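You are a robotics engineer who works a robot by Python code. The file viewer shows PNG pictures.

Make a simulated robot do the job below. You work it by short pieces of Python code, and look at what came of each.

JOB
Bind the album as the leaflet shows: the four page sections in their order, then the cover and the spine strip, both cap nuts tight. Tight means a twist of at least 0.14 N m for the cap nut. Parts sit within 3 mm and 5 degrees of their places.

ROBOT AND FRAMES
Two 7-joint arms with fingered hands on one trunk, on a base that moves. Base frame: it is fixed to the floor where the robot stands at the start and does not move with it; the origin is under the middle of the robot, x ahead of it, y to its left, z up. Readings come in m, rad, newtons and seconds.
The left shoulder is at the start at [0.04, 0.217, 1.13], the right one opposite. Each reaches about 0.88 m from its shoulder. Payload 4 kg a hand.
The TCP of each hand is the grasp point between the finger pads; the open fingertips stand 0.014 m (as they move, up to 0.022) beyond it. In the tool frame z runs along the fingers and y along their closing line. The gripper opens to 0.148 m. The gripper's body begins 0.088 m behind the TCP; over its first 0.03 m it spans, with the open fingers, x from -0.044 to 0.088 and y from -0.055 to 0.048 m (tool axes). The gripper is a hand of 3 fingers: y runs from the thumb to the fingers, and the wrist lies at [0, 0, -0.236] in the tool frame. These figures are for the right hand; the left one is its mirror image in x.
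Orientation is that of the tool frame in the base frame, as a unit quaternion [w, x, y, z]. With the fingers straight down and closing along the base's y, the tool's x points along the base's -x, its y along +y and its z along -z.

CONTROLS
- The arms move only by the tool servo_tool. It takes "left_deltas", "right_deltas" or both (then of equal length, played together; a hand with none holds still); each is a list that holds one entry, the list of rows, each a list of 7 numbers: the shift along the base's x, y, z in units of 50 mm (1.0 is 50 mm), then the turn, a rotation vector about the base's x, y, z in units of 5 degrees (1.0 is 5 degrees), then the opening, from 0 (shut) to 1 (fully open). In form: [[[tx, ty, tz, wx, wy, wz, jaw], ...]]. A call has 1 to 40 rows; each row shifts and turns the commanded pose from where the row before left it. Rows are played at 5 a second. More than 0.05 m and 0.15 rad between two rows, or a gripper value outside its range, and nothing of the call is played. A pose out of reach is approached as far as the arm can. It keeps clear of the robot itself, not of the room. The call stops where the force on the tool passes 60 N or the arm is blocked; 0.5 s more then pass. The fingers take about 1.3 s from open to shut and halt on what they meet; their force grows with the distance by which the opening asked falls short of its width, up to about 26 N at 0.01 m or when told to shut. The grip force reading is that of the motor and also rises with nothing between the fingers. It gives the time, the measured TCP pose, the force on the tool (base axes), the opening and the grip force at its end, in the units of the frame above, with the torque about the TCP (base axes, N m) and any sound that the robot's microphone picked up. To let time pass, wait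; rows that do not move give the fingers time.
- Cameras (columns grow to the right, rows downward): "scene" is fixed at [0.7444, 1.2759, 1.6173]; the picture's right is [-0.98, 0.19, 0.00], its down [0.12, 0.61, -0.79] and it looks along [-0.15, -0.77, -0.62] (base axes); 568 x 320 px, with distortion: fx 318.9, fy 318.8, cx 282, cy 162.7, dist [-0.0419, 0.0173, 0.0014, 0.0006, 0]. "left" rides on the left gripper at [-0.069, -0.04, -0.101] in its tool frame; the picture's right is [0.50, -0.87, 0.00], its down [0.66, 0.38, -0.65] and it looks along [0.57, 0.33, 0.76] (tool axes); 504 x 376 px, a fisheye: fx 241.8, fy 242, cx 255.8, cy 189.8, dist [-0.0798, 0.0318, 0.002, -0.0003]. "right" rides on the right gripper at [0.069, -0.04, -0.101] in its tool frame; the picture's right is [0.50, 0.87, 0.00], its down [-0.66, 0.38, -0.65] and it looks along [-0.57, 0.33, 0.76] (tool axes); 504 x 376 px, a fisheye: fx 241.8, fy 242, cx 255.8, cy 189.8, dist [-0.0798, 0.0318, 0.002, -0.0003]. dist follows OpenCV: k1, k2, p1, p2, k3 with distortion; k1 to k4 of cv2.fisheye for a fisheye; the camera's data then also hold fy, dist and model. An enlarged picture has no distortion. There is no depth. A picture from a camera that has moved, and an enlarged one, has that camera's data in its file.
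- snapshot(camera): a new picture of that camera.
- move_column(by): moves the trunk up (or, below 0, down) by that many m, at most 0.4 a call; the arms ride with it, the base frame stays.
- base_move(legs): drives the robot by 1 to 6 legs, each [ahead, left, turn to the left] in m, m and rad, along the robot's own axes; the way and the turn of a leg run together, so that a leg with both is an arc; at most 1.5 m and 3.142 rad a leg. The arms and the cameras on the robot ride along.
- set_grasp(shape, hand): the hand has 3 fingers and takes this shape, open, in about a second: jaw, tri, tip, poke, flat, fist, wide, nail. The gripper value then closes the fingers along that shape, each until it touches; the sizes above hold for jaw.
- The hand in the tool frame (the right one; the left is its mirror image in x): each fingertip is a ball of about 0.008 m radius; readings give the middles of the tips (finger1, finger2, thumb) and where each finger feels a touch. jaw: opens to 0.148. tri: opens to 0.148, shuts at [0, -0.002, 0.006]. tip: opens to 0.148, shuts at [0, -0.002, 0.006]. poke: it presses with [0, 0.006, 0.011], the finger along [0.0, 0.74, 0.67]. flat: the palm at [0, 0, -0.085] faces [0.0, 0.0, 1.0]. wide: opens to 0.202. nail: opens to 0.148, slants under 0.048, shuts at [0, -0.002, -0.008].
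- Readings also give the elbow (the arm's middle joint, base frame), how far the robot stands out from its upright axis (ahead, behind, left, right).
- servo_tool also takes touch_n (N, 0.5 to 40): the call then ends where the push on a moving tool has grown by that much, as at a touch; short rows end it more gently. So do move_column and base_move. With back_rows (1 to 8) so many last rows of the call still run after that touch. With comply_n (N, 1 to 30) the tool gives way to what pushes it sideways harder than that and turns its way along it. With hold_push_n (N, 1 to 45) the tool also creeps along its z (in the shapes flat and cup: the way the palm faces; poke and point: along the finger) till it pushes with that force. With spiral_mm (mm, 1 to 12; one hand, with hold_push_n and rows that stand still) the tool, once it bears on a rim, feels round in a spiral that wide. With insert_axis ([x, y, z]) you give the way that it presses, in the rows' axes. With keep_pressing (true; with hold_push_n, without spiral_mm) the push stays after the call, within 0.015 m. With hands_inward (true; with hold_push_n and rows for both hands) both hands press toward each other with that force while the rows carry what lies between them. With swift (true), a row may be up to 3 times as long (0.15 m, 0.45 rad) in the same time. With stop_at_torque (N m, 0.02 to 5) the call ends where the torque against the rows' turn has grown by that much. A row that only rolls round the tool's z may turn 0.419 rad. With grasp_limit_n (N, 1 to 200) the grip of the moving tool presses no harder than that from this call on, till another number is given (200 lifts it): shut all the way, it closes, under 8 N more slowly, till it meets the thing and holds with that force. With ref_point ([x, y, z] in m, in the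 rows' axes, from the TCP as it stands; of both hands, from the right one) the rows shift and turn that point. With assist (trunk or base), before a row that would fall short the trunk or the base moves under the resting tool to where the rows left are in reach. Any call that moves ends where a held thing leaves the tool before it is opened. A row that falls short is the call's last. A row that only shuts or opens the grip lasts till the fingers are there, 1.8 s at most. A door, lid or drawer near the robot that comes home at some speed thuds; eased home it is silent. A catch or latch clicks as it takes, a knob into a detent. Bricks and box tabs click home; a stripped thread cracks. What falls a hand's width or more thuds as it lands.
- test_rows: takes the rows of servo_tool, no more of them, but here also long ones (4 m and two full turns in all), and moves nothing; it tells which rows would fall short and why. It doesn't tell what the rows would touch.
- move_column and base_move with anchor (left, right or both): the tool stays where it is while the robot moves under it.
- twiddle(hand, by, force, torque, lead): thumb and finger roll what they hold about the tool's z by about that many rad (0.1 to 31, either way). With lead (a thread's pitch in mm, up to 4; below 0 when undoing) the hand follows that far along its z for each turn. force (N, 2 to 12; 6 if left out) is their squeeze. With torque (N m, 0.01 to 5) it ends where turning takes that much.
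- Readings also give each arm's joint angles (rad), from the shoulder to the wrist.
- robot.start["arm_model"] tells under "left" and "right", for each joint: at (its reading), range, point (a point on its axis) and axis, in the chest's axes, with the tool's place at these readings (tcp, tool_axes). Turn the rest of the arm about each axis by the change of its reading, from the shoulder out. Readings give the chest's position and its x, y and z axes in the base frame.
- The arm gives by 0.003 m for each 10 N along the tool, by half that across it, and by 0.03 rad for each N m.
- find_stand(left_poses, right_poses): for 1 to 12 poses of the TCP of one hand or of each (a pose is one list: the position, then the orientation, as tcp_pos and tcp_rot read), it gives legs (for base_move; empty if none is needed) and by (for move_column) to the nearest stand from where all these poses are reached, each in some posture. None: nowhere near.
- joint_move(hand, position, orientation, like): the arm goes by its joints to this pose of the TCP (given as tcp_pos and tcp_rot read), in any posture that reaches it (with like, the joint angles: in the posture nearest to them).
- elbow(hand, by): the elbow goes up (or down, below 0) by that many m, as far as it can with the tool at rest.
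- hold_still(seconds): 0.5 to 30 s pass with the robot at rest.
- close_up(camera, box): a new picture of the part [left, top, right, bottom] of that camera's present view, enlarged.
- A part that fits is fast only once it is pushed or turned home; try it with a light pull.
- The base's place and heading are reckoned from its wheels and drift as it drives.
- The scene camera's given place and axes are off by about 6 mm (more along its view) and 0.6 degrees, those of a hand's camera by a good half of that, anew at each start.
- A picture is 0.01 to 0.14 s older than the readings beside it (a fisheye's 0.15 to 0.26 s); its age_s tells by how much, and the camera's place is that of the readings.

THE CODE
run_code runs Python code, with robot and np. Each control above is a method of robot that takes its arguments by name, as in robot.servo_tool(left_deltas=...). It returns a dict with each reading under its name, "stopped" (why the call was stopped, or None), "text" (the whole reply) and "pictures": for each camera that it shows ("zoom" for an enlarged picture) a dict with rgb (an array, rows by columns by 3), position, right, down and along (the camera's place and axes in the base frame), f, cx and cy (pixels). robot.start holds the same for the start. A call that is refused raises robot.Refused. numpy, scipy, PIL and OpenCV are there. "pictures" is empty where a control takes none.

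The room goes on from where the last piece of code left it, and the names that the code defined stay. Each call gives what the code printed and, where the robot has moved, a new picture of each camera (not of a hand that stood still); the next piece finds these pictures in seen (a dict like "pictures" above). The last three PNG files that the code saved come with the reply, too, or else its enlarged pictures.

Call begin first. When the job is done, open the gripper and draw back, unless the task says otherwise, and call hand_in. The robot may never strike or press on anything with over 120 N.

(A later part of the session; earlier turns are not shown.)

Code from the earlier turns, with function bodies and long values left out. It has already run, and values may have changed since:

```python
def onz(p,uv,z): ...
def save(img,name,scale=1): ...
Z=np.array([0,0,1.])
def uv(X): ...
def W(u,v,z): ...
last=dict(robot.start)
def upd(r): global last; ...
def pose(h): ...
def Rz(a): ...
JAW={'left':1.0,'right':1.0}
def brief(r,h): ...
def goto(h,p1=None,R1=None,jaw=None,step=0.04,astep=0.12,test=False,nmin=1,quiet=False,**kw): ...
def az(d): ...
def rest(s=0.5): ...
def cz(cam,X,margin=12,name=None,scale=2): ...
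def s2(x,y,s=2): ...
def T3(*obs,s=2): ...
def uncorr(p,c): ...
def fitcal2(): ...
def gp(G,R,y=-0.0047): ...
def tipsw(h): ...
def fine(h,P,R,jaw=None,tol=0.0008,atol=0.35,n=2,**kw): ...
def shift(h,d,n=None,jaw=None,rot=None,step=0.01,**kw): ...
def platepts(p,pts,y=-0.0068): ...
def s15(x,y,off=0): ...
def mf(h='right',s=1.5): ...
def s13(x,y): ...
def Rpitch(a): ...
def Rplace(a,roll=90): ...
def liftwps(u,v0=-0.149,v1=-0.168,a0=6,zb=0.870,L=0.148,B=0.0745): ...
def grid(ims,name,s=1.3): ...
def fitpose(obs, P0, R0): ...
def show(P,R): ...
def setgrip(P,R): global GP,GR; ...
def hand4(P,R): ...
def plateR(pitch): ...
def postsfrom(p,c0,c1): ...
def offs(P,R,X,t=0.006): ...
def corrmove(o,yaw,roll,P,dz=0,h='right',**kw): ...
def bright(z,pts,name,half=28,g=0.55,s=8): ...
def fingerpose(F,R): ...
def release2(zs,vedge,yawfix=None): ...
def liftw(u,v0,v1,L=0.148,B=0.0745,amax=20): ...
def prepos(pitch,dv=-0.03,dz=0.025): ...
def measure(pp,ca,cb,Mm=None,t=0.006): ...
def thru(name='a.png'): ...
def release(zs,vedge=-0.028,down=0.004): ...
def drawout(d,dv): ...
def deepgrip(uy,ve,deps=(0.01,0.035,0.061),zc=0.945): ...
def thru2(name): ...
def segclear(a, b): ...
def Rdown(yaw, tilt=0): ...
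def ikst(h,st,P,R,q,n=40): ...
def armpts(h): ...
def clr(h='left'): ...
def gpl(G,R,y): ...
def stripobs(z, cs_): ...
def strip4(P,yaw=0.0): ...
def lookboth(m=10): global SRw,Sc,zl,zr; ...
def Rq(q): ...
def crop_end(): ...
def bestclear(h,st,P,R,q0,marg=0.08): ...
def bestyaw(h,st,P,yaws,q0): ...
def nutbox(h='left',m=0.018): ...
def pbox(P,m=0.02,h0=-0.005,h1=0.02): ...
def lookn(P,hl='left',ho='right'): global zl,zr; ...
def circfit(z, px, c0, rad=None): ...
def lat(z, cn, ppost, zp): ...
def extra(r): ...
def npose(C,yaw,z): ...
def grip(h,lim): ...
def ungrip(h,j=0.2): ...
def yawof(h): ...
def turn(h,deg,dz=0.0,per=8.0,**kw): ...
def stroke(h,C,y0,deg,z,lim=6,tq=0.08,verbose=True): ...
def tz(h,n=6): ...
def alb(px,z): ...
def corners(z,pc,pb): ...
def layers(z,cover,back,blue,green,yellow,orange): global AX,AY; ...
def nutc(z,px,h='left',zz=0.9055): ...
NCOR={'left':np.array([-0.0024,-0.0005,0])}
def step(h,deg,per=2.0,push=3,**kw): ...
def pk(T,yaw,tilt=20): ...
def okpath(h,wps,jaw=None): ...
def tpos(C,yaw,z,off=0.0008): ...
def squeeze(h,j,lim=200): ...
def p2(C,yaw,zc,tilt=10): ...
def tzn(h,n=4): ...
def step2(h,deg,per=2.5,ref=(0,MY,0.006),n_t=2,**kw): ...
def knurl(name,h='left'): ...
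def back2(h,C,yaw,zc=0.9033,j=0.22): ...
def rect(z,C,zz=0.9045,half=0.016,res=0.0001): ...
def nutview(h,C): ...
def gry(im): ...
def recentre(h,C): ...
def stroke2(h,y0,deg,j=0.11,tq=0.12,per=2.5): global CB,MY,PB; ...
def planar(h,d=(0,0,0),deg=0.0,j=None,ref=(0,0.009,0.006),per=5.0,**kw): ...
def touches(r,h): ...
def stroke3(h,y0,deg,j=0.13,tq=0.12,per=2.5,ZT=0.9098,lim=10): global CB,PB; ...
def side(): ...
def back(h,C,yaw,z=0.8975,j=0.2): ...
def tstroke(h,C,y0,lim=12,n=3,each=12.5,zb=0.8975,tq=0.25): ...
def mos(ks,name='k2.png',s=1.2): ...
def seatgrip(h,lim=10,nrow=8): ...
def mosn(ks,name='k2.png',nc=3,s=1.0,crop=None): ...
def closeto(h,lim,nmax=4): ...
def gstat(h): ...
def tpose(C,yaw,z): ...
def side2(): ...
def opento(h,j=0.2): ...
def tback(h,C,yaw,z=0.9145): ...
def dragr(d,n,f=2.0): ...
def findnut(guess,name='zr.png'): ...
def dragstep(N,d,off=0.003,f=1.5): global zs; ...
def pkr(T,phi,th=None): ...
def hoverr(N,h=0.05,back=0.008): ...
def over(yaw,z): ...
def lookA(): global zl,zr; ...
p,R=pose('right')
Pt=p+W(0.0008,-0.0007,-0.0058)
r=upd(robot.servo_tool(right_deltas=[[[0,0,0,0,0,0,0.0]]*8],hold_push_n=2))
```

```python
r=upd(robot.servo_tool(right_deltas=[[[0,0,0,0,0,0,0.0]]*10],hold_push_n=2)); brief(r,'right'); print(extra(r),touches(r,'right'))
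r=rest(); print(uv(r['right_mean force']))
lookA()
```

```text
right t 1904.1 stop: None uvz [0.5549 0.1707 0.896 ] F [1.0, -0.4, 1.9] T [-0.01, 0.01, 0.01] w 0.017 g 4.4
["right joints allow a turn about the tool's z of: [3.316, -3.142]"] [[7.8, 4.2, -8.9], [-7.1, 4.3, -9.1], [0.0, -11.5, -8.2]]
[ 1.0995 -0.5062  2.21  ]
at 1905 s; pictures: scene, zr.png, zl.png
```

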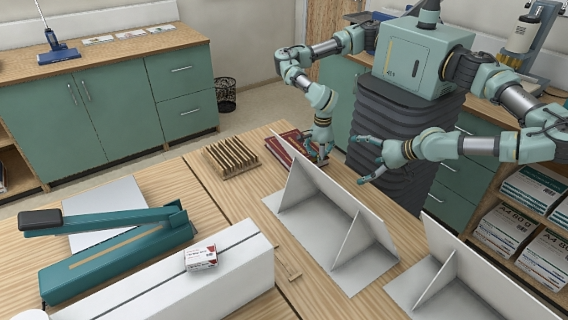

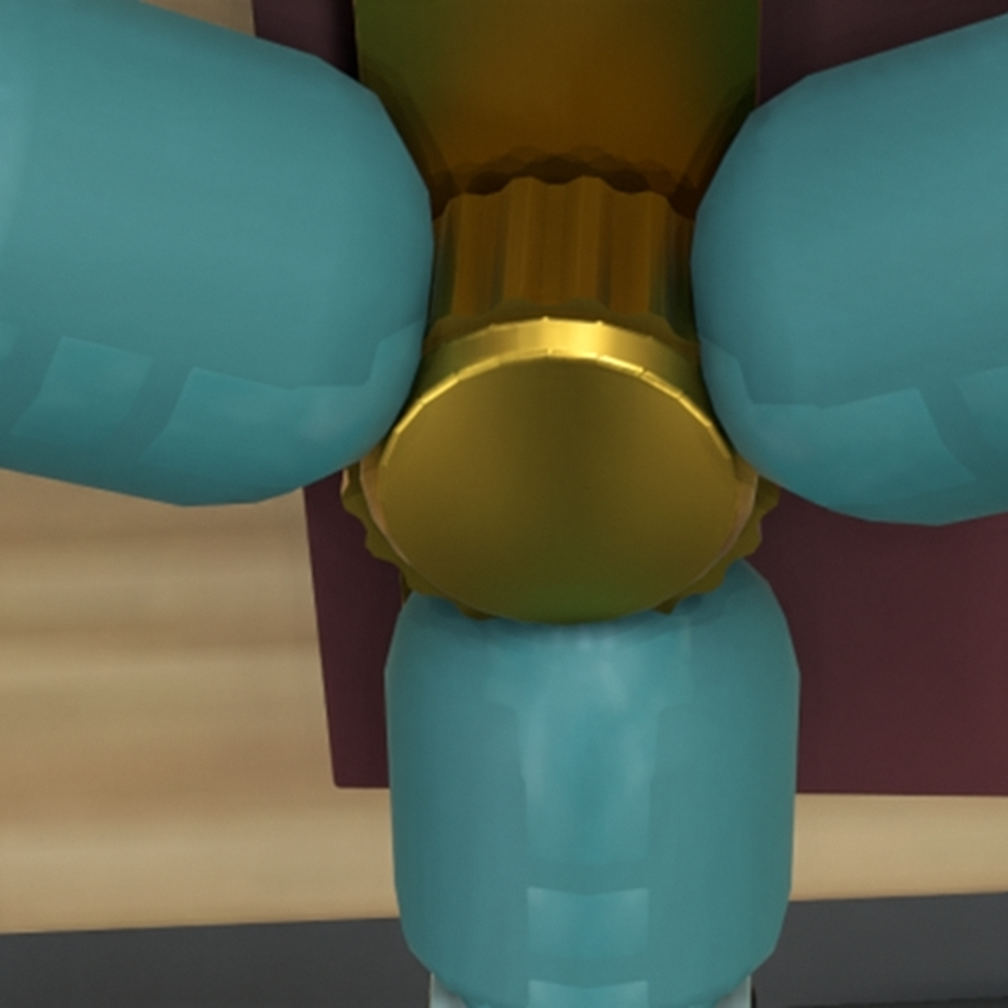

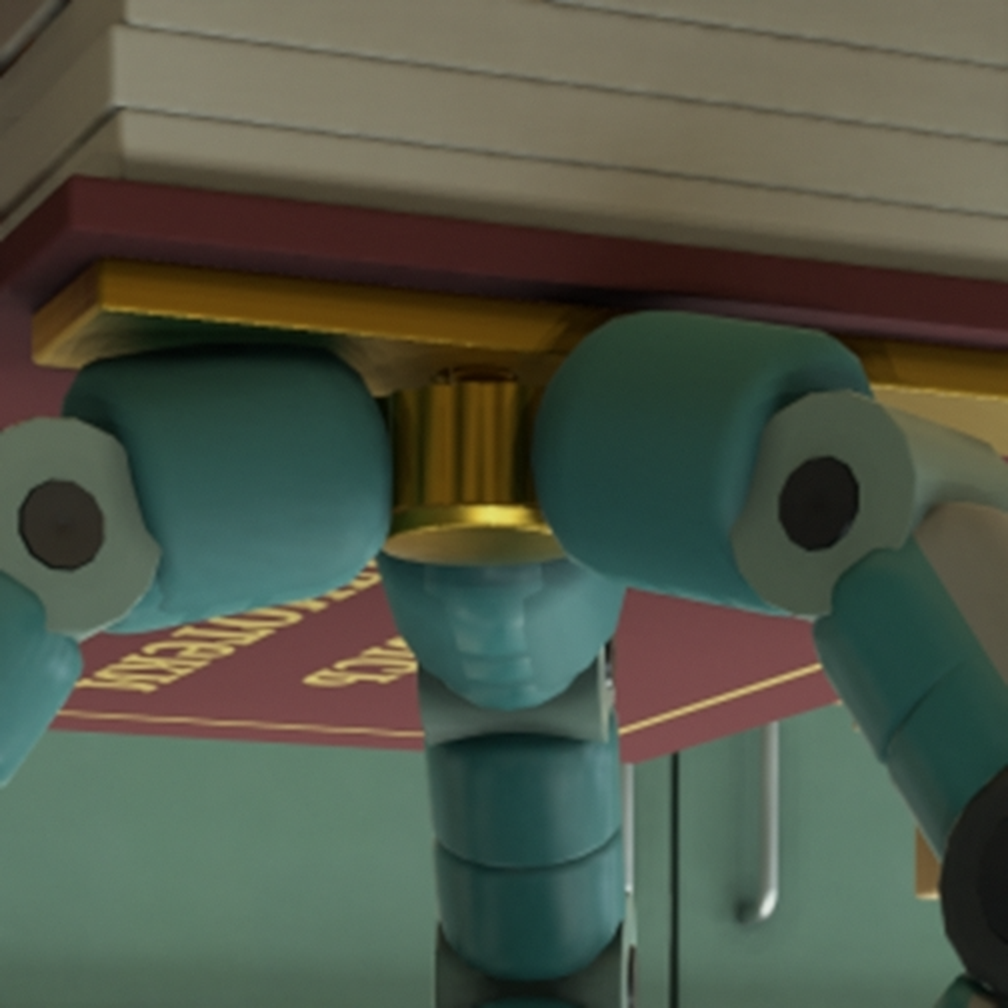

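```python
cs_=[]
def ctr(h): p,R=pose(h); c=p+R.apply([0,-0.0012,0]); c[2]=0; return c
cs_.append(ctr('right'))
for i in range(3):
    r=turn('right',-40,per=6,hold_push_n=1.5); brief(r,'right'); print(round(yawof('right'),1),extra(r),touches(r,'right')); cs_.append(ctr('right'))
    if r['stopped']: break
print(uv(cs_))
lookA()
```

```text
right t 1906.6 stop: None uvz [0.5527 0.1694 0.8968] F [0.4, 1.5, 0.9] T [-0.02, -0.01, 0.0] w 0.0168 g 4.9
-164.7 ["right joints allow a turn about the tool's z of: [2.618, -3.84]"] [[6.8, 4.0, -9.3], [-7.8, 3.9, -8.3], [0.2, -10.9, -9.4]]
right t 1908.6 stop: None uvz [0.5543 0.1723 0.8961] F [-0.8, 3.0, 0.4] T [-0.01, -0.03, 0.03] w 0.0173 g 4.7
154.9 ["right joints allow a turn about the tool's z of: [1.92, -4.538]"] [[7.0, 3.4, -8.4], [-8.0, 4.3, -9.1], [0.3, -11.3, -9.4]]
right t 1910.5 stop: None uvz [0.5553 0.1717 0.8976] F [-1.0, 2.0, 1.7] T [-0.04, -0.03, 0.01] w 0.017 g 4.7
115.0 ["right joints allow a turn about the tool's z of: [1.222, -5.236]"] [[6.7, 5.5, -8.9], [-8.0, 3.3, -9.0], [-0.4, -10.5, -9.3]]
[[0.5555 0.1719 0.    ]
 [0.5538 0.1697 0.    ]
 [0.5553 0.1718 0.    ]
 [0.5558 0.1706 0.    ]]
at 1911 s; pictures: scene, right, zr.png, zl.png
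```

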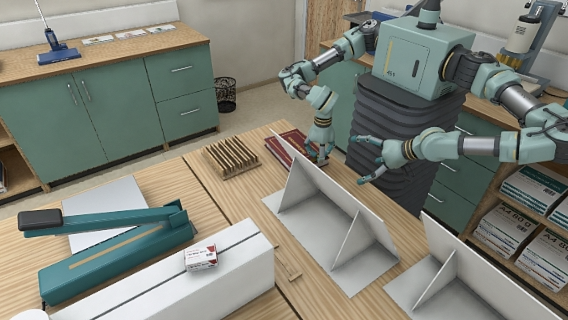

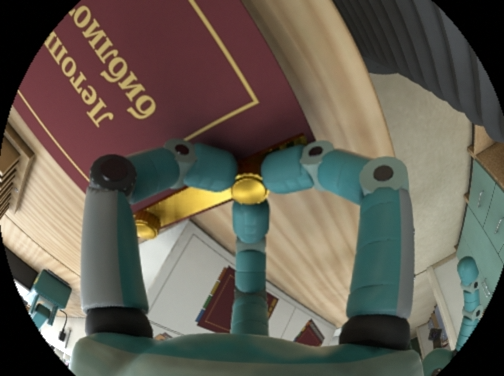

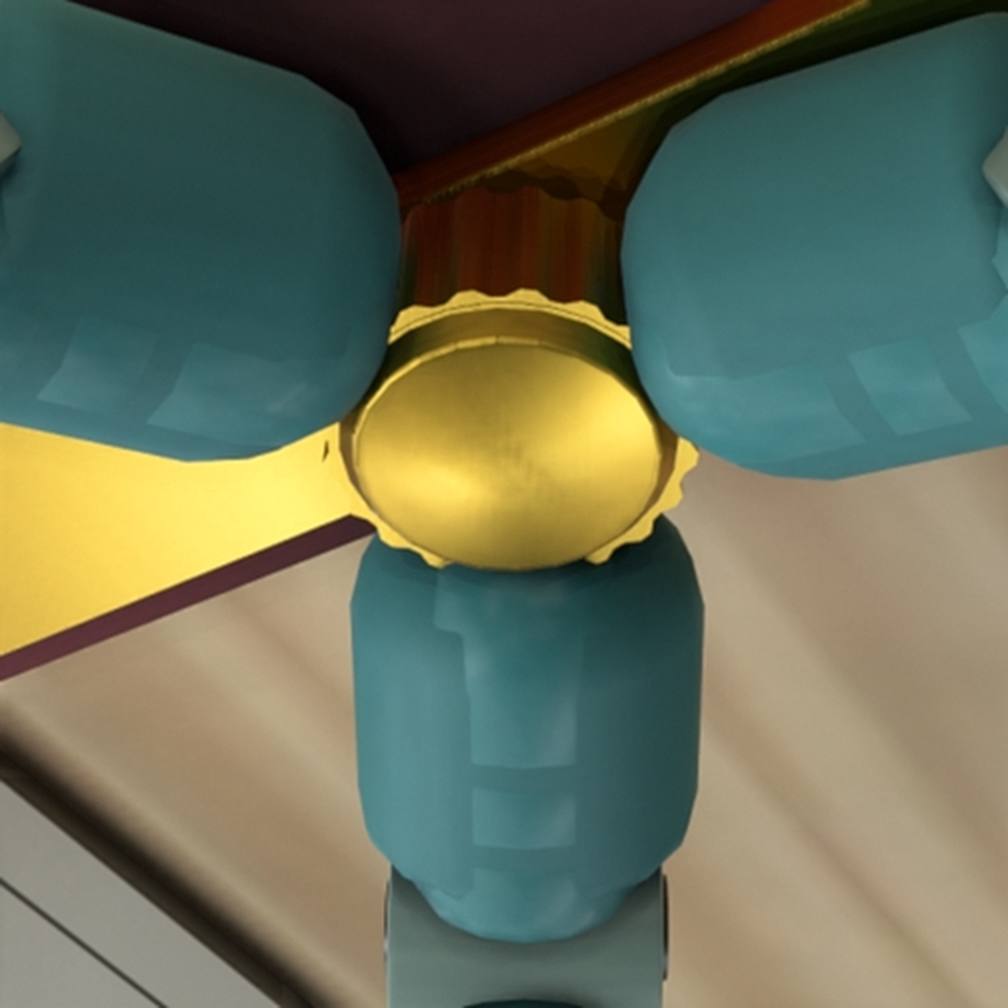

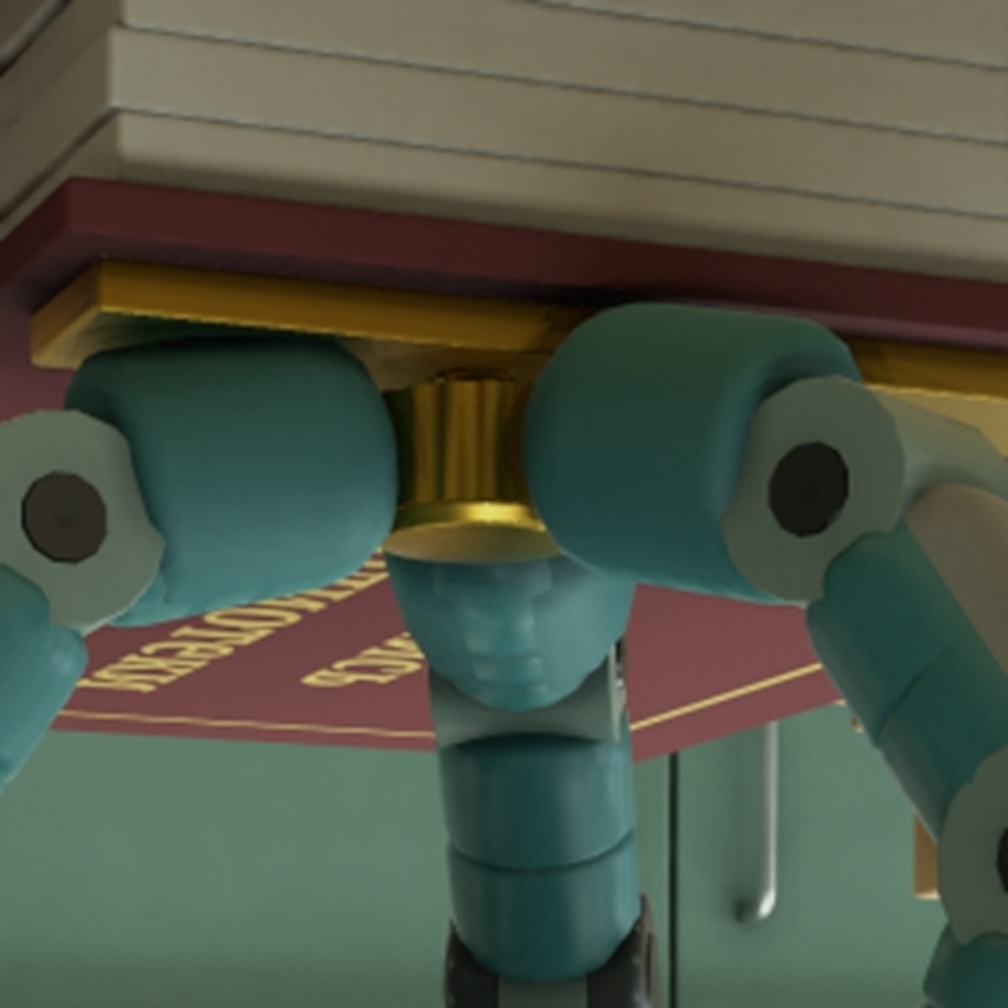

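```python
CA=W(0.555,0.172,0); PA=CA+0.9*Z
def sideA(): return cz('left',pbox(W(0.5568,0.1732,0.9),0.012,-0.006,0.022),4)['rgb'][120:330,120:370]
ks=[sideA()]
for i in range(3):
    r=stroke('right',CA,265,150,0.8972,lim=6)
    ks.append(sideA())
    if r['stopped']: break
mosn(ks,nc=2,s=2.5)
```

```text
grip (0.016, 5.3, [-0.01, -0.0079, -0.0092], 0.8975) -> yaw 114.9 z 0.8981 w 0.016 F [2.5, -1.1, 0.0] Tz 0.0 [-0.0094, -0.0091, -0.0091] None []
grip (0.0162, 4.4, [-0.0081, -0.0085, -0.0089], 0.8976) -> yaw 115.1 z 0.8975 w 0.0162 F [0.2, 3.0, -0.6] Tz 0.01 [-0.0086, -0.0082, -0.0091] None []
grip (0.0165, 6.4, [-0.0085, -0.0079, -0.0078], 0.8962) -> yaw 115.0 z 0.8969 w 0.0167 F [0.6, -0.1, 0.2] Tz -0.03 [-0.008, -0.0082, -0.0088] None []
at 1952 s; pictures: scene, k2.png
```

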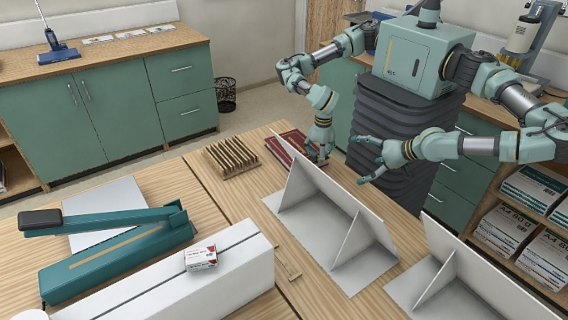

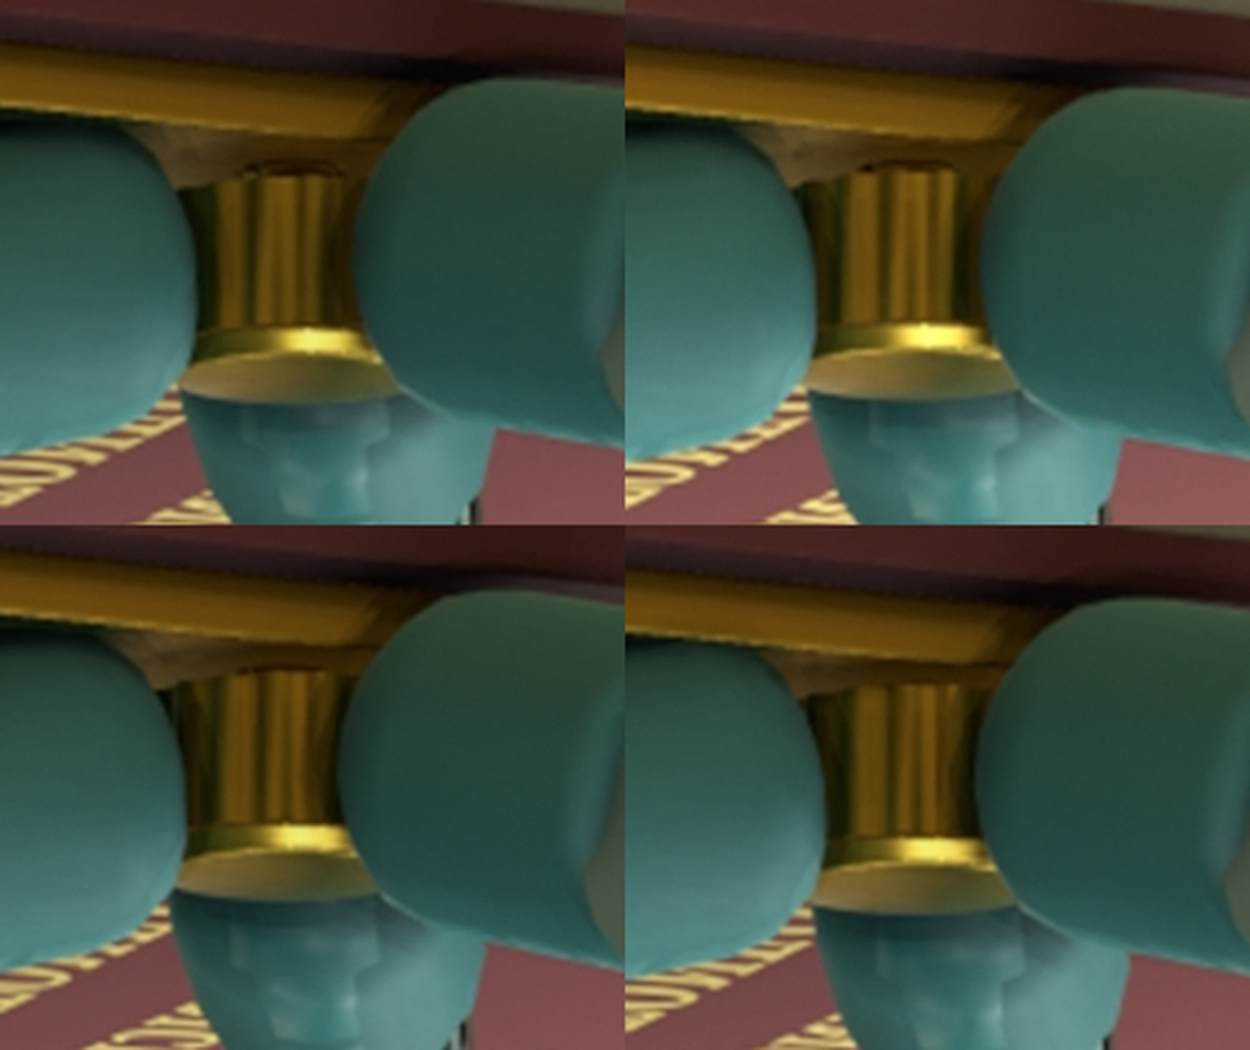

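```python
ks=[sideA()]
for i in range(3):
    r=stroke('right',CA,265,150,0.8966,lim=7)
    ks.append(sideA())
    if r['stopped']: break
mosn(ks,nc=2,s=2.5)
```

```text
grip (0.0163, 5.0, [-0.0091, -0.0084, -0.0079], 0.8959) -> yaw 115.1 z 0.8962 w 0.0153 F [-1.3, 0.4, 0.3] Tz 0.03 [-0.0077, -0.0079, -0.0081] None []
grip (0.0165, 4.7, [-0.008, -0.0079, -0.009], 0.897) -> yaw 115.2 z 0.895 w 0.0161 F [1.8, 1.8, -0.6] Tz 0.07 [-0.0085, -0.0094, -0.0089] None []
grip (0.0157, 5.2, [-0.0084, -0.0077, -0.0098], 0.8977) -> yaw 115.1 z 0.8972 w 0.0155 F [-0.6, -2.0, 0.4] Tz 0.05 [-0.0068, -0.0086, -0.0088] None []
at 1992 s; pictures: scene, k2.png
```

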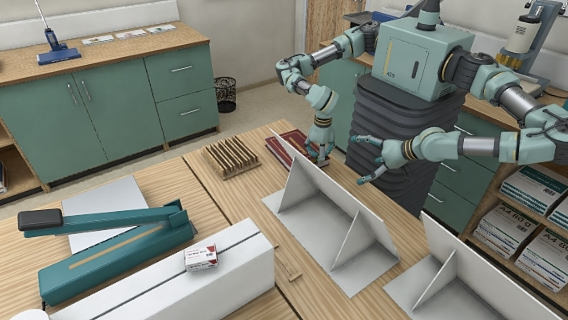

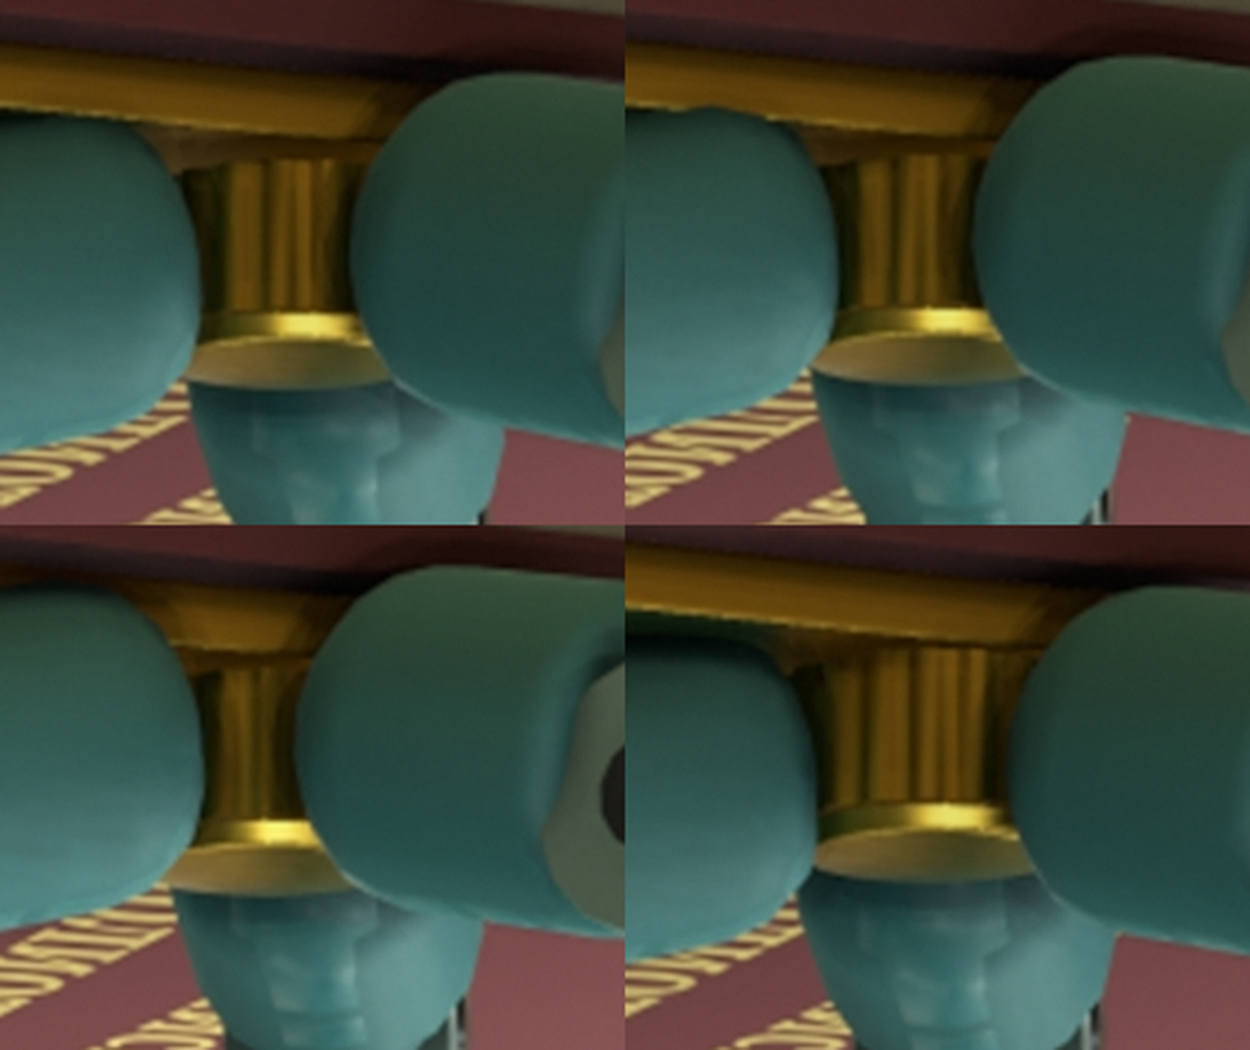

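```python
rest(); z0=cz('right',pbox(PA,0.014,-0.004,0.022),4,'z0.png'); p0,R0=pose('right'); c0=ctr('right'); print(uv(c0),p0[2],last['right_fingertips'])
```

```text
[0.5539 0.1706 0.    ] 0.8972 [[0.0131, 0.0078, -0.0083], [-0.0143, 0.0081, -0.0087], [0.0004, -0.0125, -0.0093]]
at 1992 s; pictures: scene, z0.png
```

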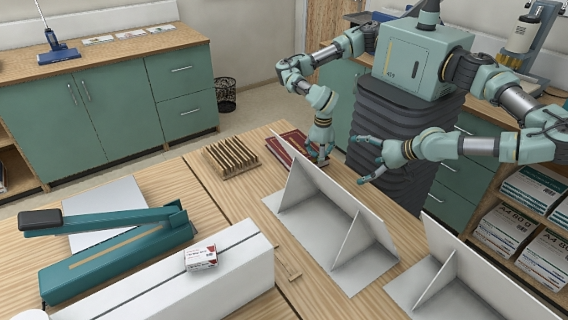

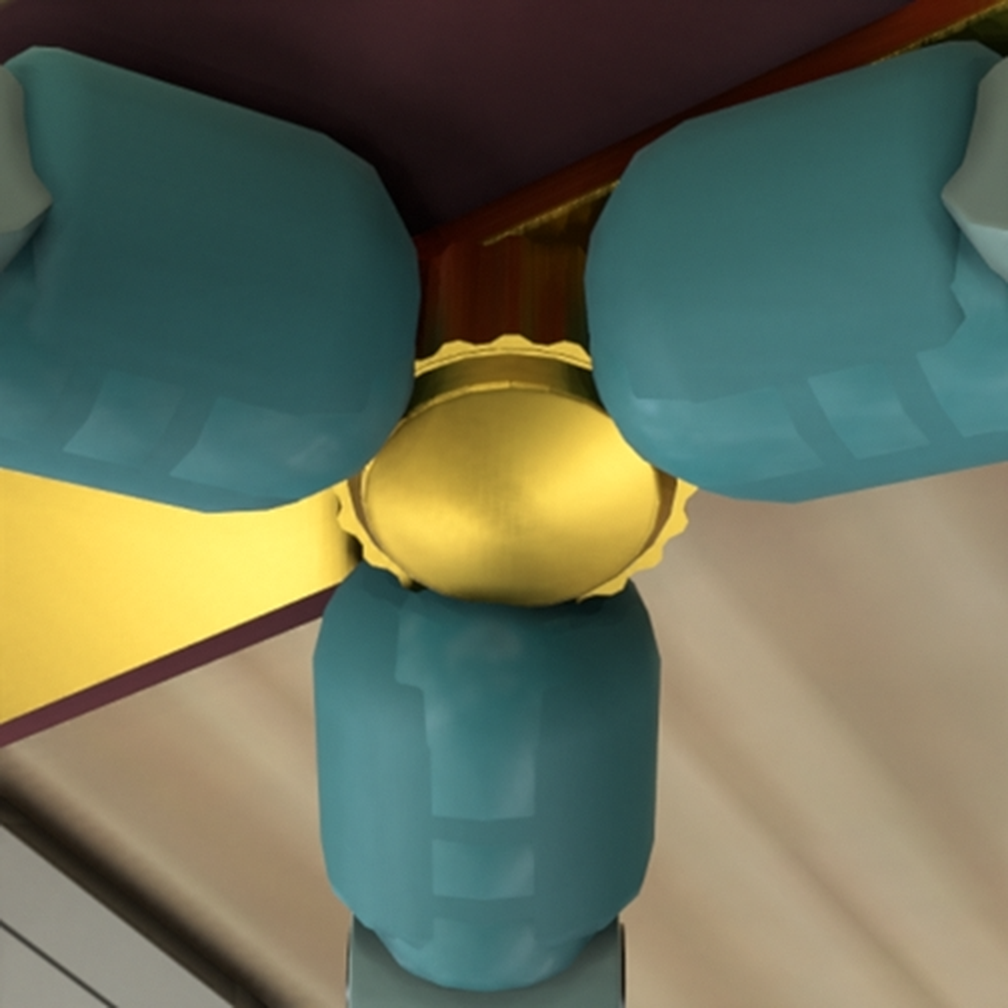

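```python
opento('right',0.21)
obs=[]
for y in (115,190,265):
    r=goto('right',*npose(CA,yawof('right'),0.899),quiet=True)
    r=goto('right',*npose(CA,y,0.899),quiet=True,astep=0.1); rest()
    if r['stopped']: print(r['stopped']); break
    z=cz('right',pbox(PA,0.012,0.002,0.010),4,'o%d.png'%y); obs.append((z,pose('right')))
```

```text
at 2004 s; pictures: scene, right, o115.png, o190.png, o265.png
```

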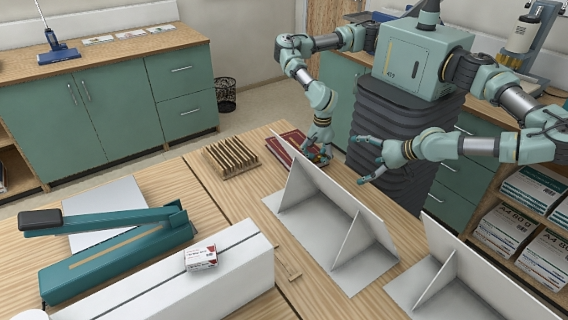

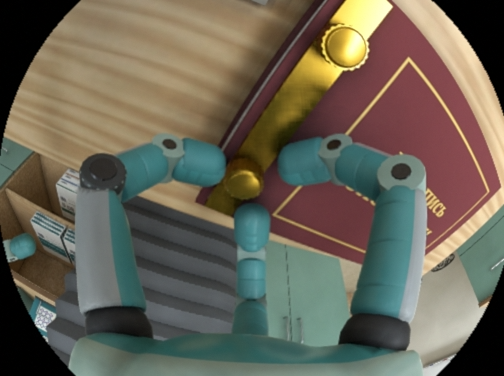

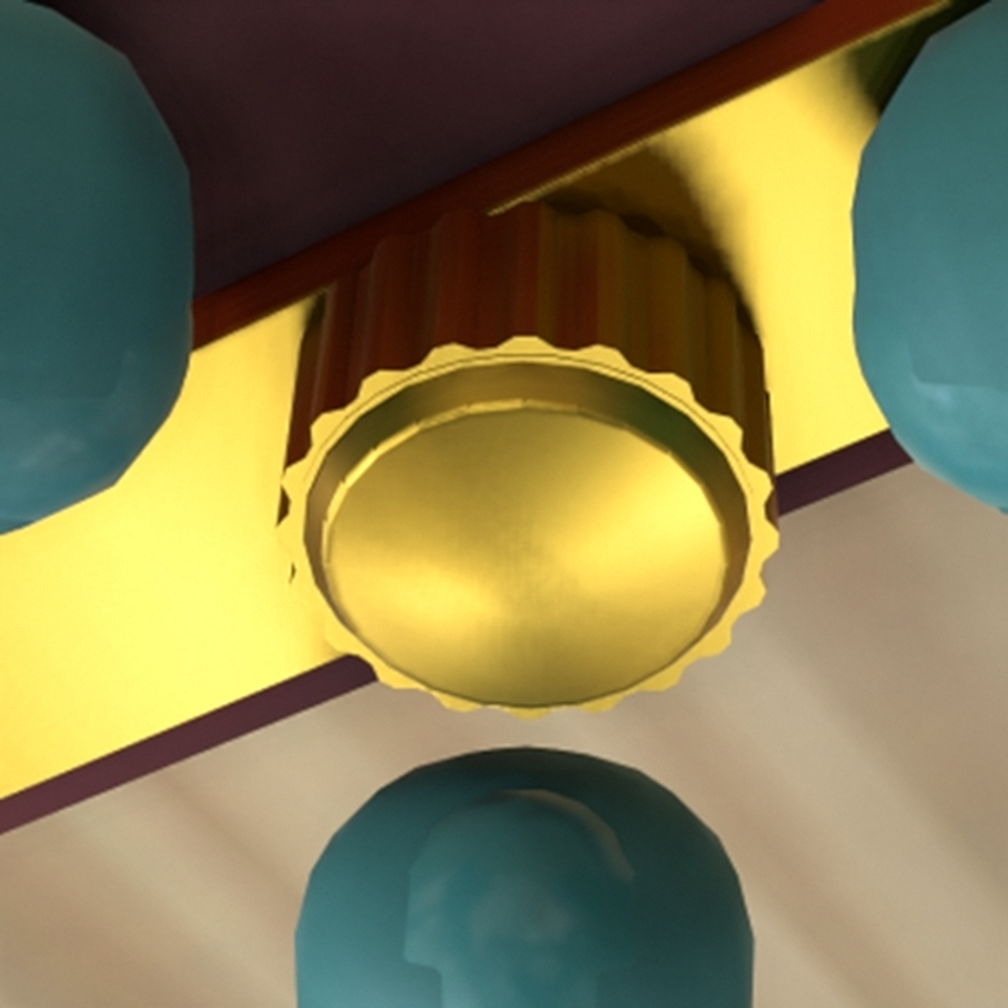

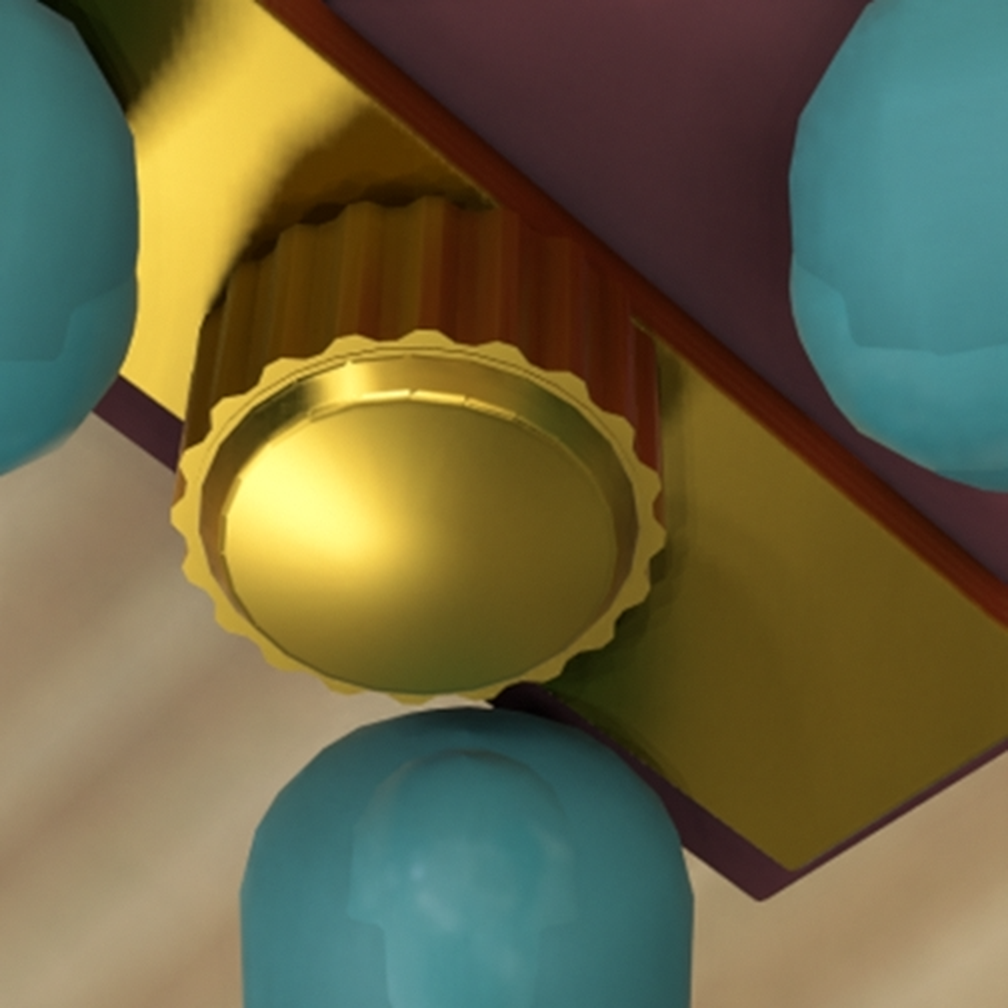

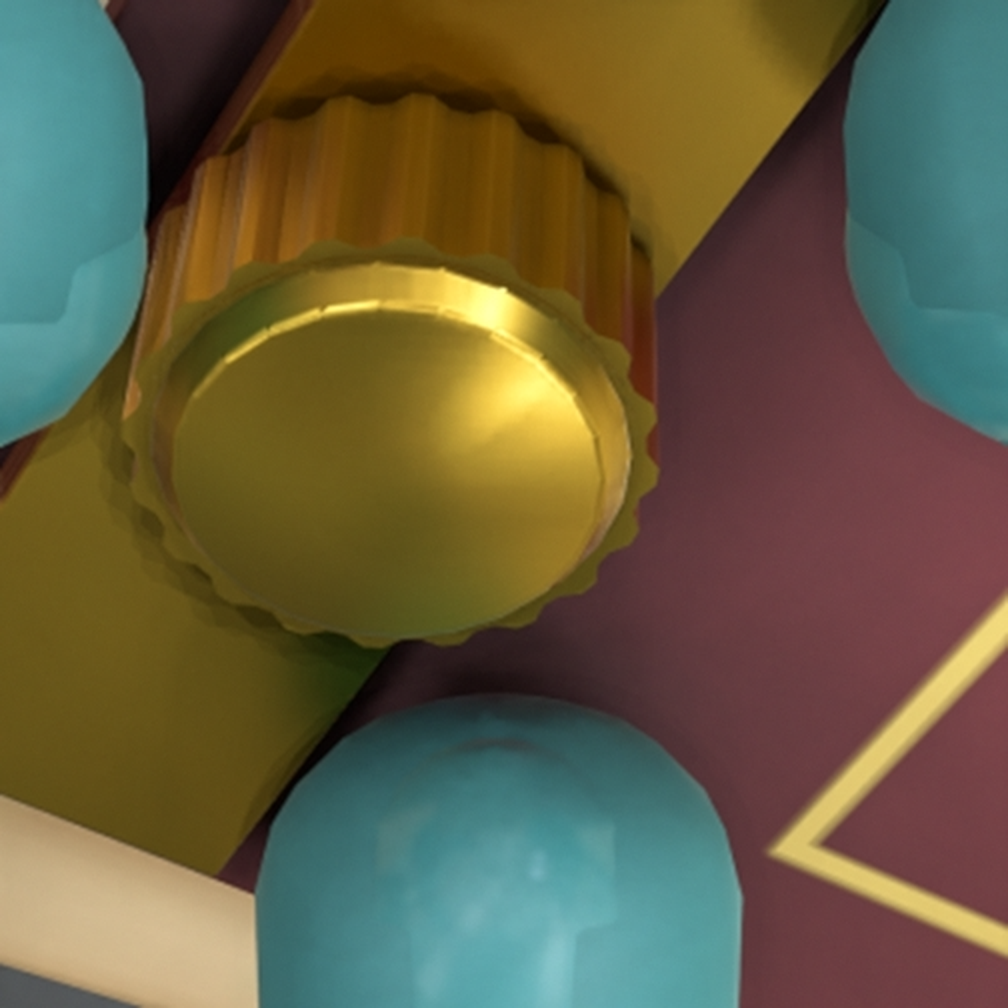

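```python
pxs=[(527,557),(420,548),(386,474)]
A_=[];b_=[]
for (z,(p,R)),px in zip(obs,pxs):
    e=onz(z,[s2(*px)],0.9058)[0]; print(uv(e)); M=R.as_matrix()[:2,:2]
    A_.append(np.c_[np.eye(2),-M]); b_.append(e[:2])
sol,res,_,_=np.linalg.lstsq(np.vstack(A_),np.concatenate(b_),rcond=None); print(uv(np.r_[sol[:2],0]),sol[2:],np.vstack(A_)@sol-np.concatenate(b_))
NCOR['right']=np.r_[sol[2:],0]; CA=np.r_[sol[:2],0]; PA=CA+0.9*Z
ks=[]
for i in range(2):
    r=stroke('right',CA,265,150,0.8963,lim=9,tq=0.1)
    ks.append(sideA())
    if r['stopped']: break
print(tz('right',4))
mosn(ks,nc=2,s=2.5)
```

```text
[0.5553 0.1733 0.9058]
[0.5567 0.175  0.9058]
[0.5556 0.1767 0.9058]
[0.555  0.1751 0.    ] [-0.0005  0.0017] [-0.      0.      0.0001 -0.     -0.     -0.    ]
grip (0.0167, 8.9, [-0.0089, -0.0085, -0.0088], 0.8944) -> yaw 114.8 z 0.8944 w 0.0164 F [2.6, -1.7, -0.1] Tz 0.02 [-0.0095, -0.0091, -0.0086] None []
grip (0.0156, 6.4, [-0.0083, -0.008, -0.0081], 0.8962) -> yaw 115.1 z 0.898 w 0.0157 F [-1.5, -0.5, -0.4] Tz 0.02 [-0.0082, -0.0095, -0.0085] None []
(0.022, 0.013)
at 2028 s; pictures: scene, right, k2.png
```

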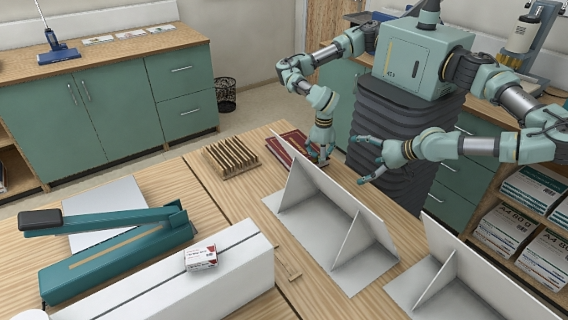

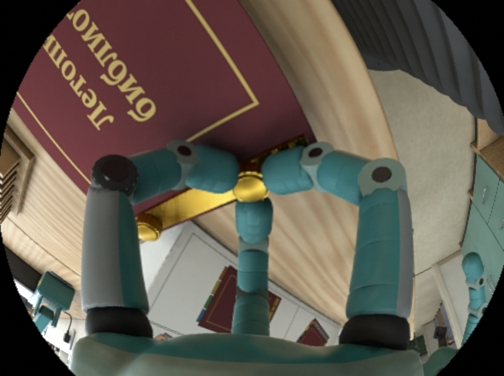

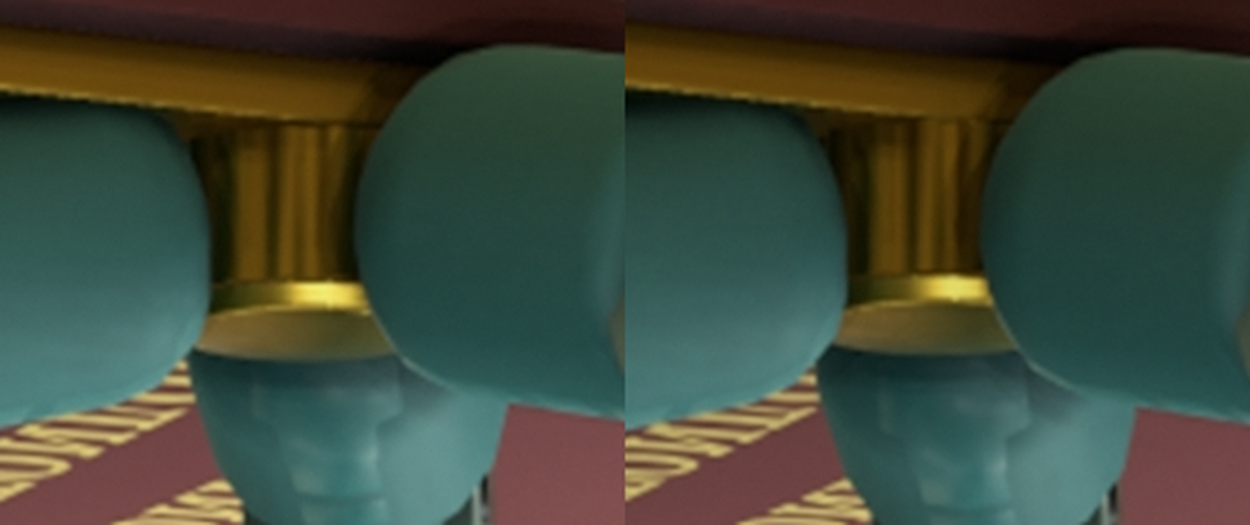

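```python
def nstroke(h,C,y0,deg,z,lim,each=30,tq=0.15,target=0.12):
    if JAW[h]<0.19: opento(h,0.21)
    for P,Q in (npose(C,yawof(h),z+0.003),npose(C,(y0+yawof(h)%360)/2,z+0.003),npose(C,y0,z+0.003)):
        r=goto(h,P,Q,quiet=True,astep=0.12)
        if r['stopped']: print('STOP',r['stopped']); return None
    rest(); r=shift(h,[0,0,-0.006],n=12,touch_n=1.5)
    r=closeto(h,lim,2)
    if r[h+'_width']<0.0135: print('narrow'); return None
    for i in range(int(round(deg/each))):
        r,t1,tn=step2(h,-each,per=4,ref=(0,-0.0012,0),n_t=3,stop_at_torque=tq)
        if r['stopped'] or tn>target: break
    return tn
tn=nstroke('right',CA,265,150,0.8963,11)
print(last['right_width'],last['right_finger_force'])
save(sideA(),'k2.png',2.5)
```

```text
right t 2040.2 stop: stopped in row 12 (right hand): the force on the tool changed by as much as was asked; the commanded pose now lies on the row's line, as far along as the tool got uvz [0.5558 0.1746 0.8948] F [-0.4, 0.4, 1.3] T [0.0, 0.0, 0.04] w 0.0303 g 0.0
grip w 0.013 g 11.1 z 0.8964 F [-0.2  1.4  2.8] Tz 0.03 [[7.8, 3.5, -1.2], [-9.3, 3.5, -0.9], [1.4, -9.6, -2.1]] [[11.7, 6.8, -7.1], [-13.2, 7.1, -7.9], [-0.2, -14.7, -8.5]]
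narrow
0.013 11.1
at 2044 s; pictures: scene, right, k2.png
```

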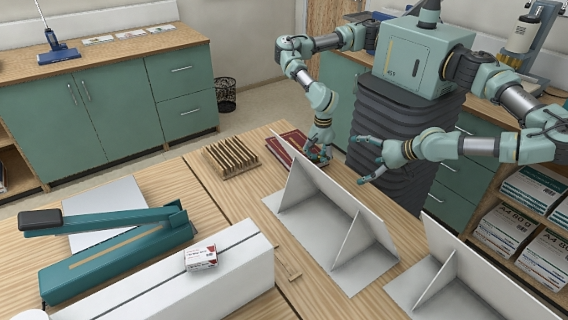

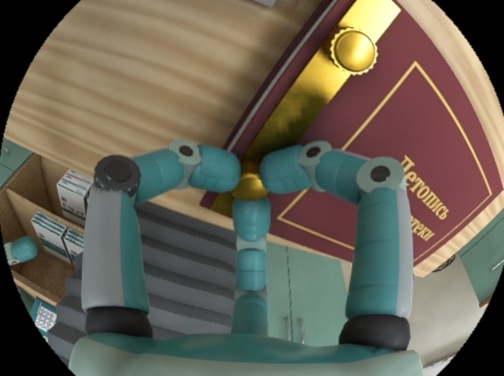

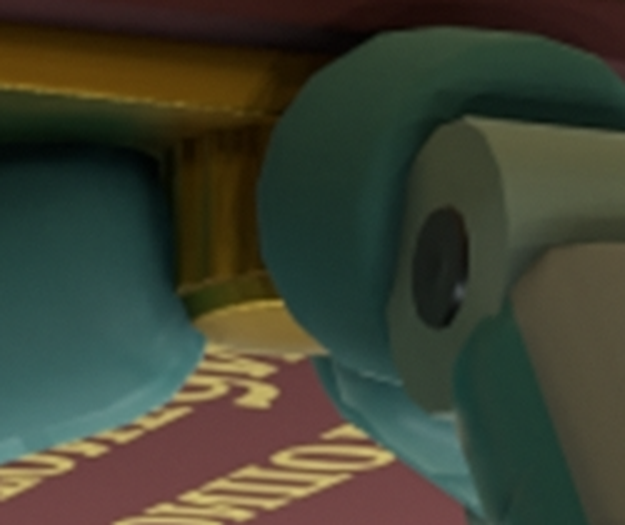

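```python
opento('right',0.21)
fine('right',*npose(CA,265,0.8995),n=1); fine('right',*npose(CA,265,0.896),n=2)
r=closeto('right',9,1)
if r['right_width']>0.0145:
    for i in range(5):
        r,t1,tn=step2('right',-30,per=4,ref=(0,-0.0012,0),n_t=3,stop_at_torque=0.15); print('   w',last['right_width'],last['right_finger_force'])
        if r['stopped'] or tn>0.11: break
save(sideA(),'k2.png',2.5)
```

```text
right at [0.5542 0.1724 0.8995] err mm [-0.7 -1.5  0. ] deg [ 0.08  0.33 -0.11] F [0.7, -0.4, -0.5]
right at [0.5535 0.1736 0.8951] err mm [-1.4 -0.3 -0.9] deg [0. 0. 0.] F [0.0, 0.4, 0.5]
grip w 0.0145 g 6.5 z 0.8972 F [ 0.9  0.  -0.2] Tz 0.02 [[8.1, 4.6, -8.3], [-7.1, 4.0, -7.4], [0.7, -11.2, -7.9]] [[13.0, 7.6, -7.7], [-12.4, 7.1, -7.4], [0.0, -16.5, -7.8]]
at 2055 s; pictures: scene, k2.png
```

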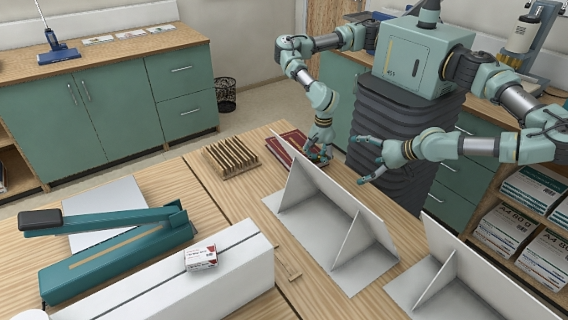

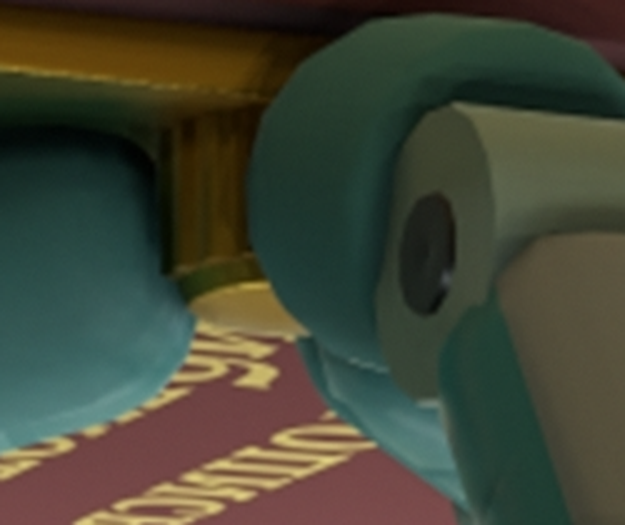

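```python
for i in range(5):
    r,t1,tn=step2('right',-30,per=4,ref=(0,-0.0012,0),n_t=3,stop_at_torque=0.15); print('   w',last['right_width'],last['right_finger_force'])
    if r['stopped'] or tn>0.11: break
save(sideA(),'k2.png',2.5)
```

```text
yaw -125.0 z 0.8954 F [ 1.6  0.5 -0.4] Tz 0.05 0.017 nut 0.018 tips [[13.0, 8.2, -7.3], [-11.2, 6.6, -9.2]] touch [[8.2, 5.4, -8.1], [-7.1, 4.0, -8.4], [-0.5, -11.1, -9.3]] None []
   w 0.0151 6.8
yaw -154.8 z 0.8971 F [1.4 1.  0.6] Tz 0.01 0.037 nut 0.036 tips [[12.0, 8.6, -8.8], [-10.5, 7.3, -9.3]] touch [[9.3, 4.6, -7.6], [-6.8, 4.2, -7.7], [0.9, -10.9, -6.3]] None []
   w 0.0151 8.4
yaw 175.1 z 0.8957 F [-0.5  1.7  1. ] Tz 0.09 0.07 nut 0.068 tips [[11.9, 8.5, -7.7], [-10.9, 8.2, -8.0]] touch [[9.4, 3.6, -7.2], [-7.6, 3.7, -6.5], [1.0, -12.0, -8.7]] None []
   w 0.0152 9.3
yaw 145.1 z 0.8966 F [ 2.4 -1.6  0.8] Tz 0.02 0.013 nut 0.013 tips [[12.1, 7.2, -8.8], [-12.2, 5.2, -8.4]] touch [[8.6, 2.8, -8.1], [-8.2, 4.3, -8.0], [-0.7, -11.5, -6.3]] None []
   w 0.0155 8.6
yaw 115.1 z 0.8975 F [-0.2  0.7  0.2] Tz 0.09 0.063 nut 0.063 tips [[10.6, 10.2, -7.5], [-12.0, 7.1, -7.9]] touch [[7.3, 4.0, -8.4], [-7.6, 3.4, -7.2], [0.0, -11.6, -7.6]] None []
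   w 0.0152 9.1
at 2074 s; pictures: scene, right, k2.png
```

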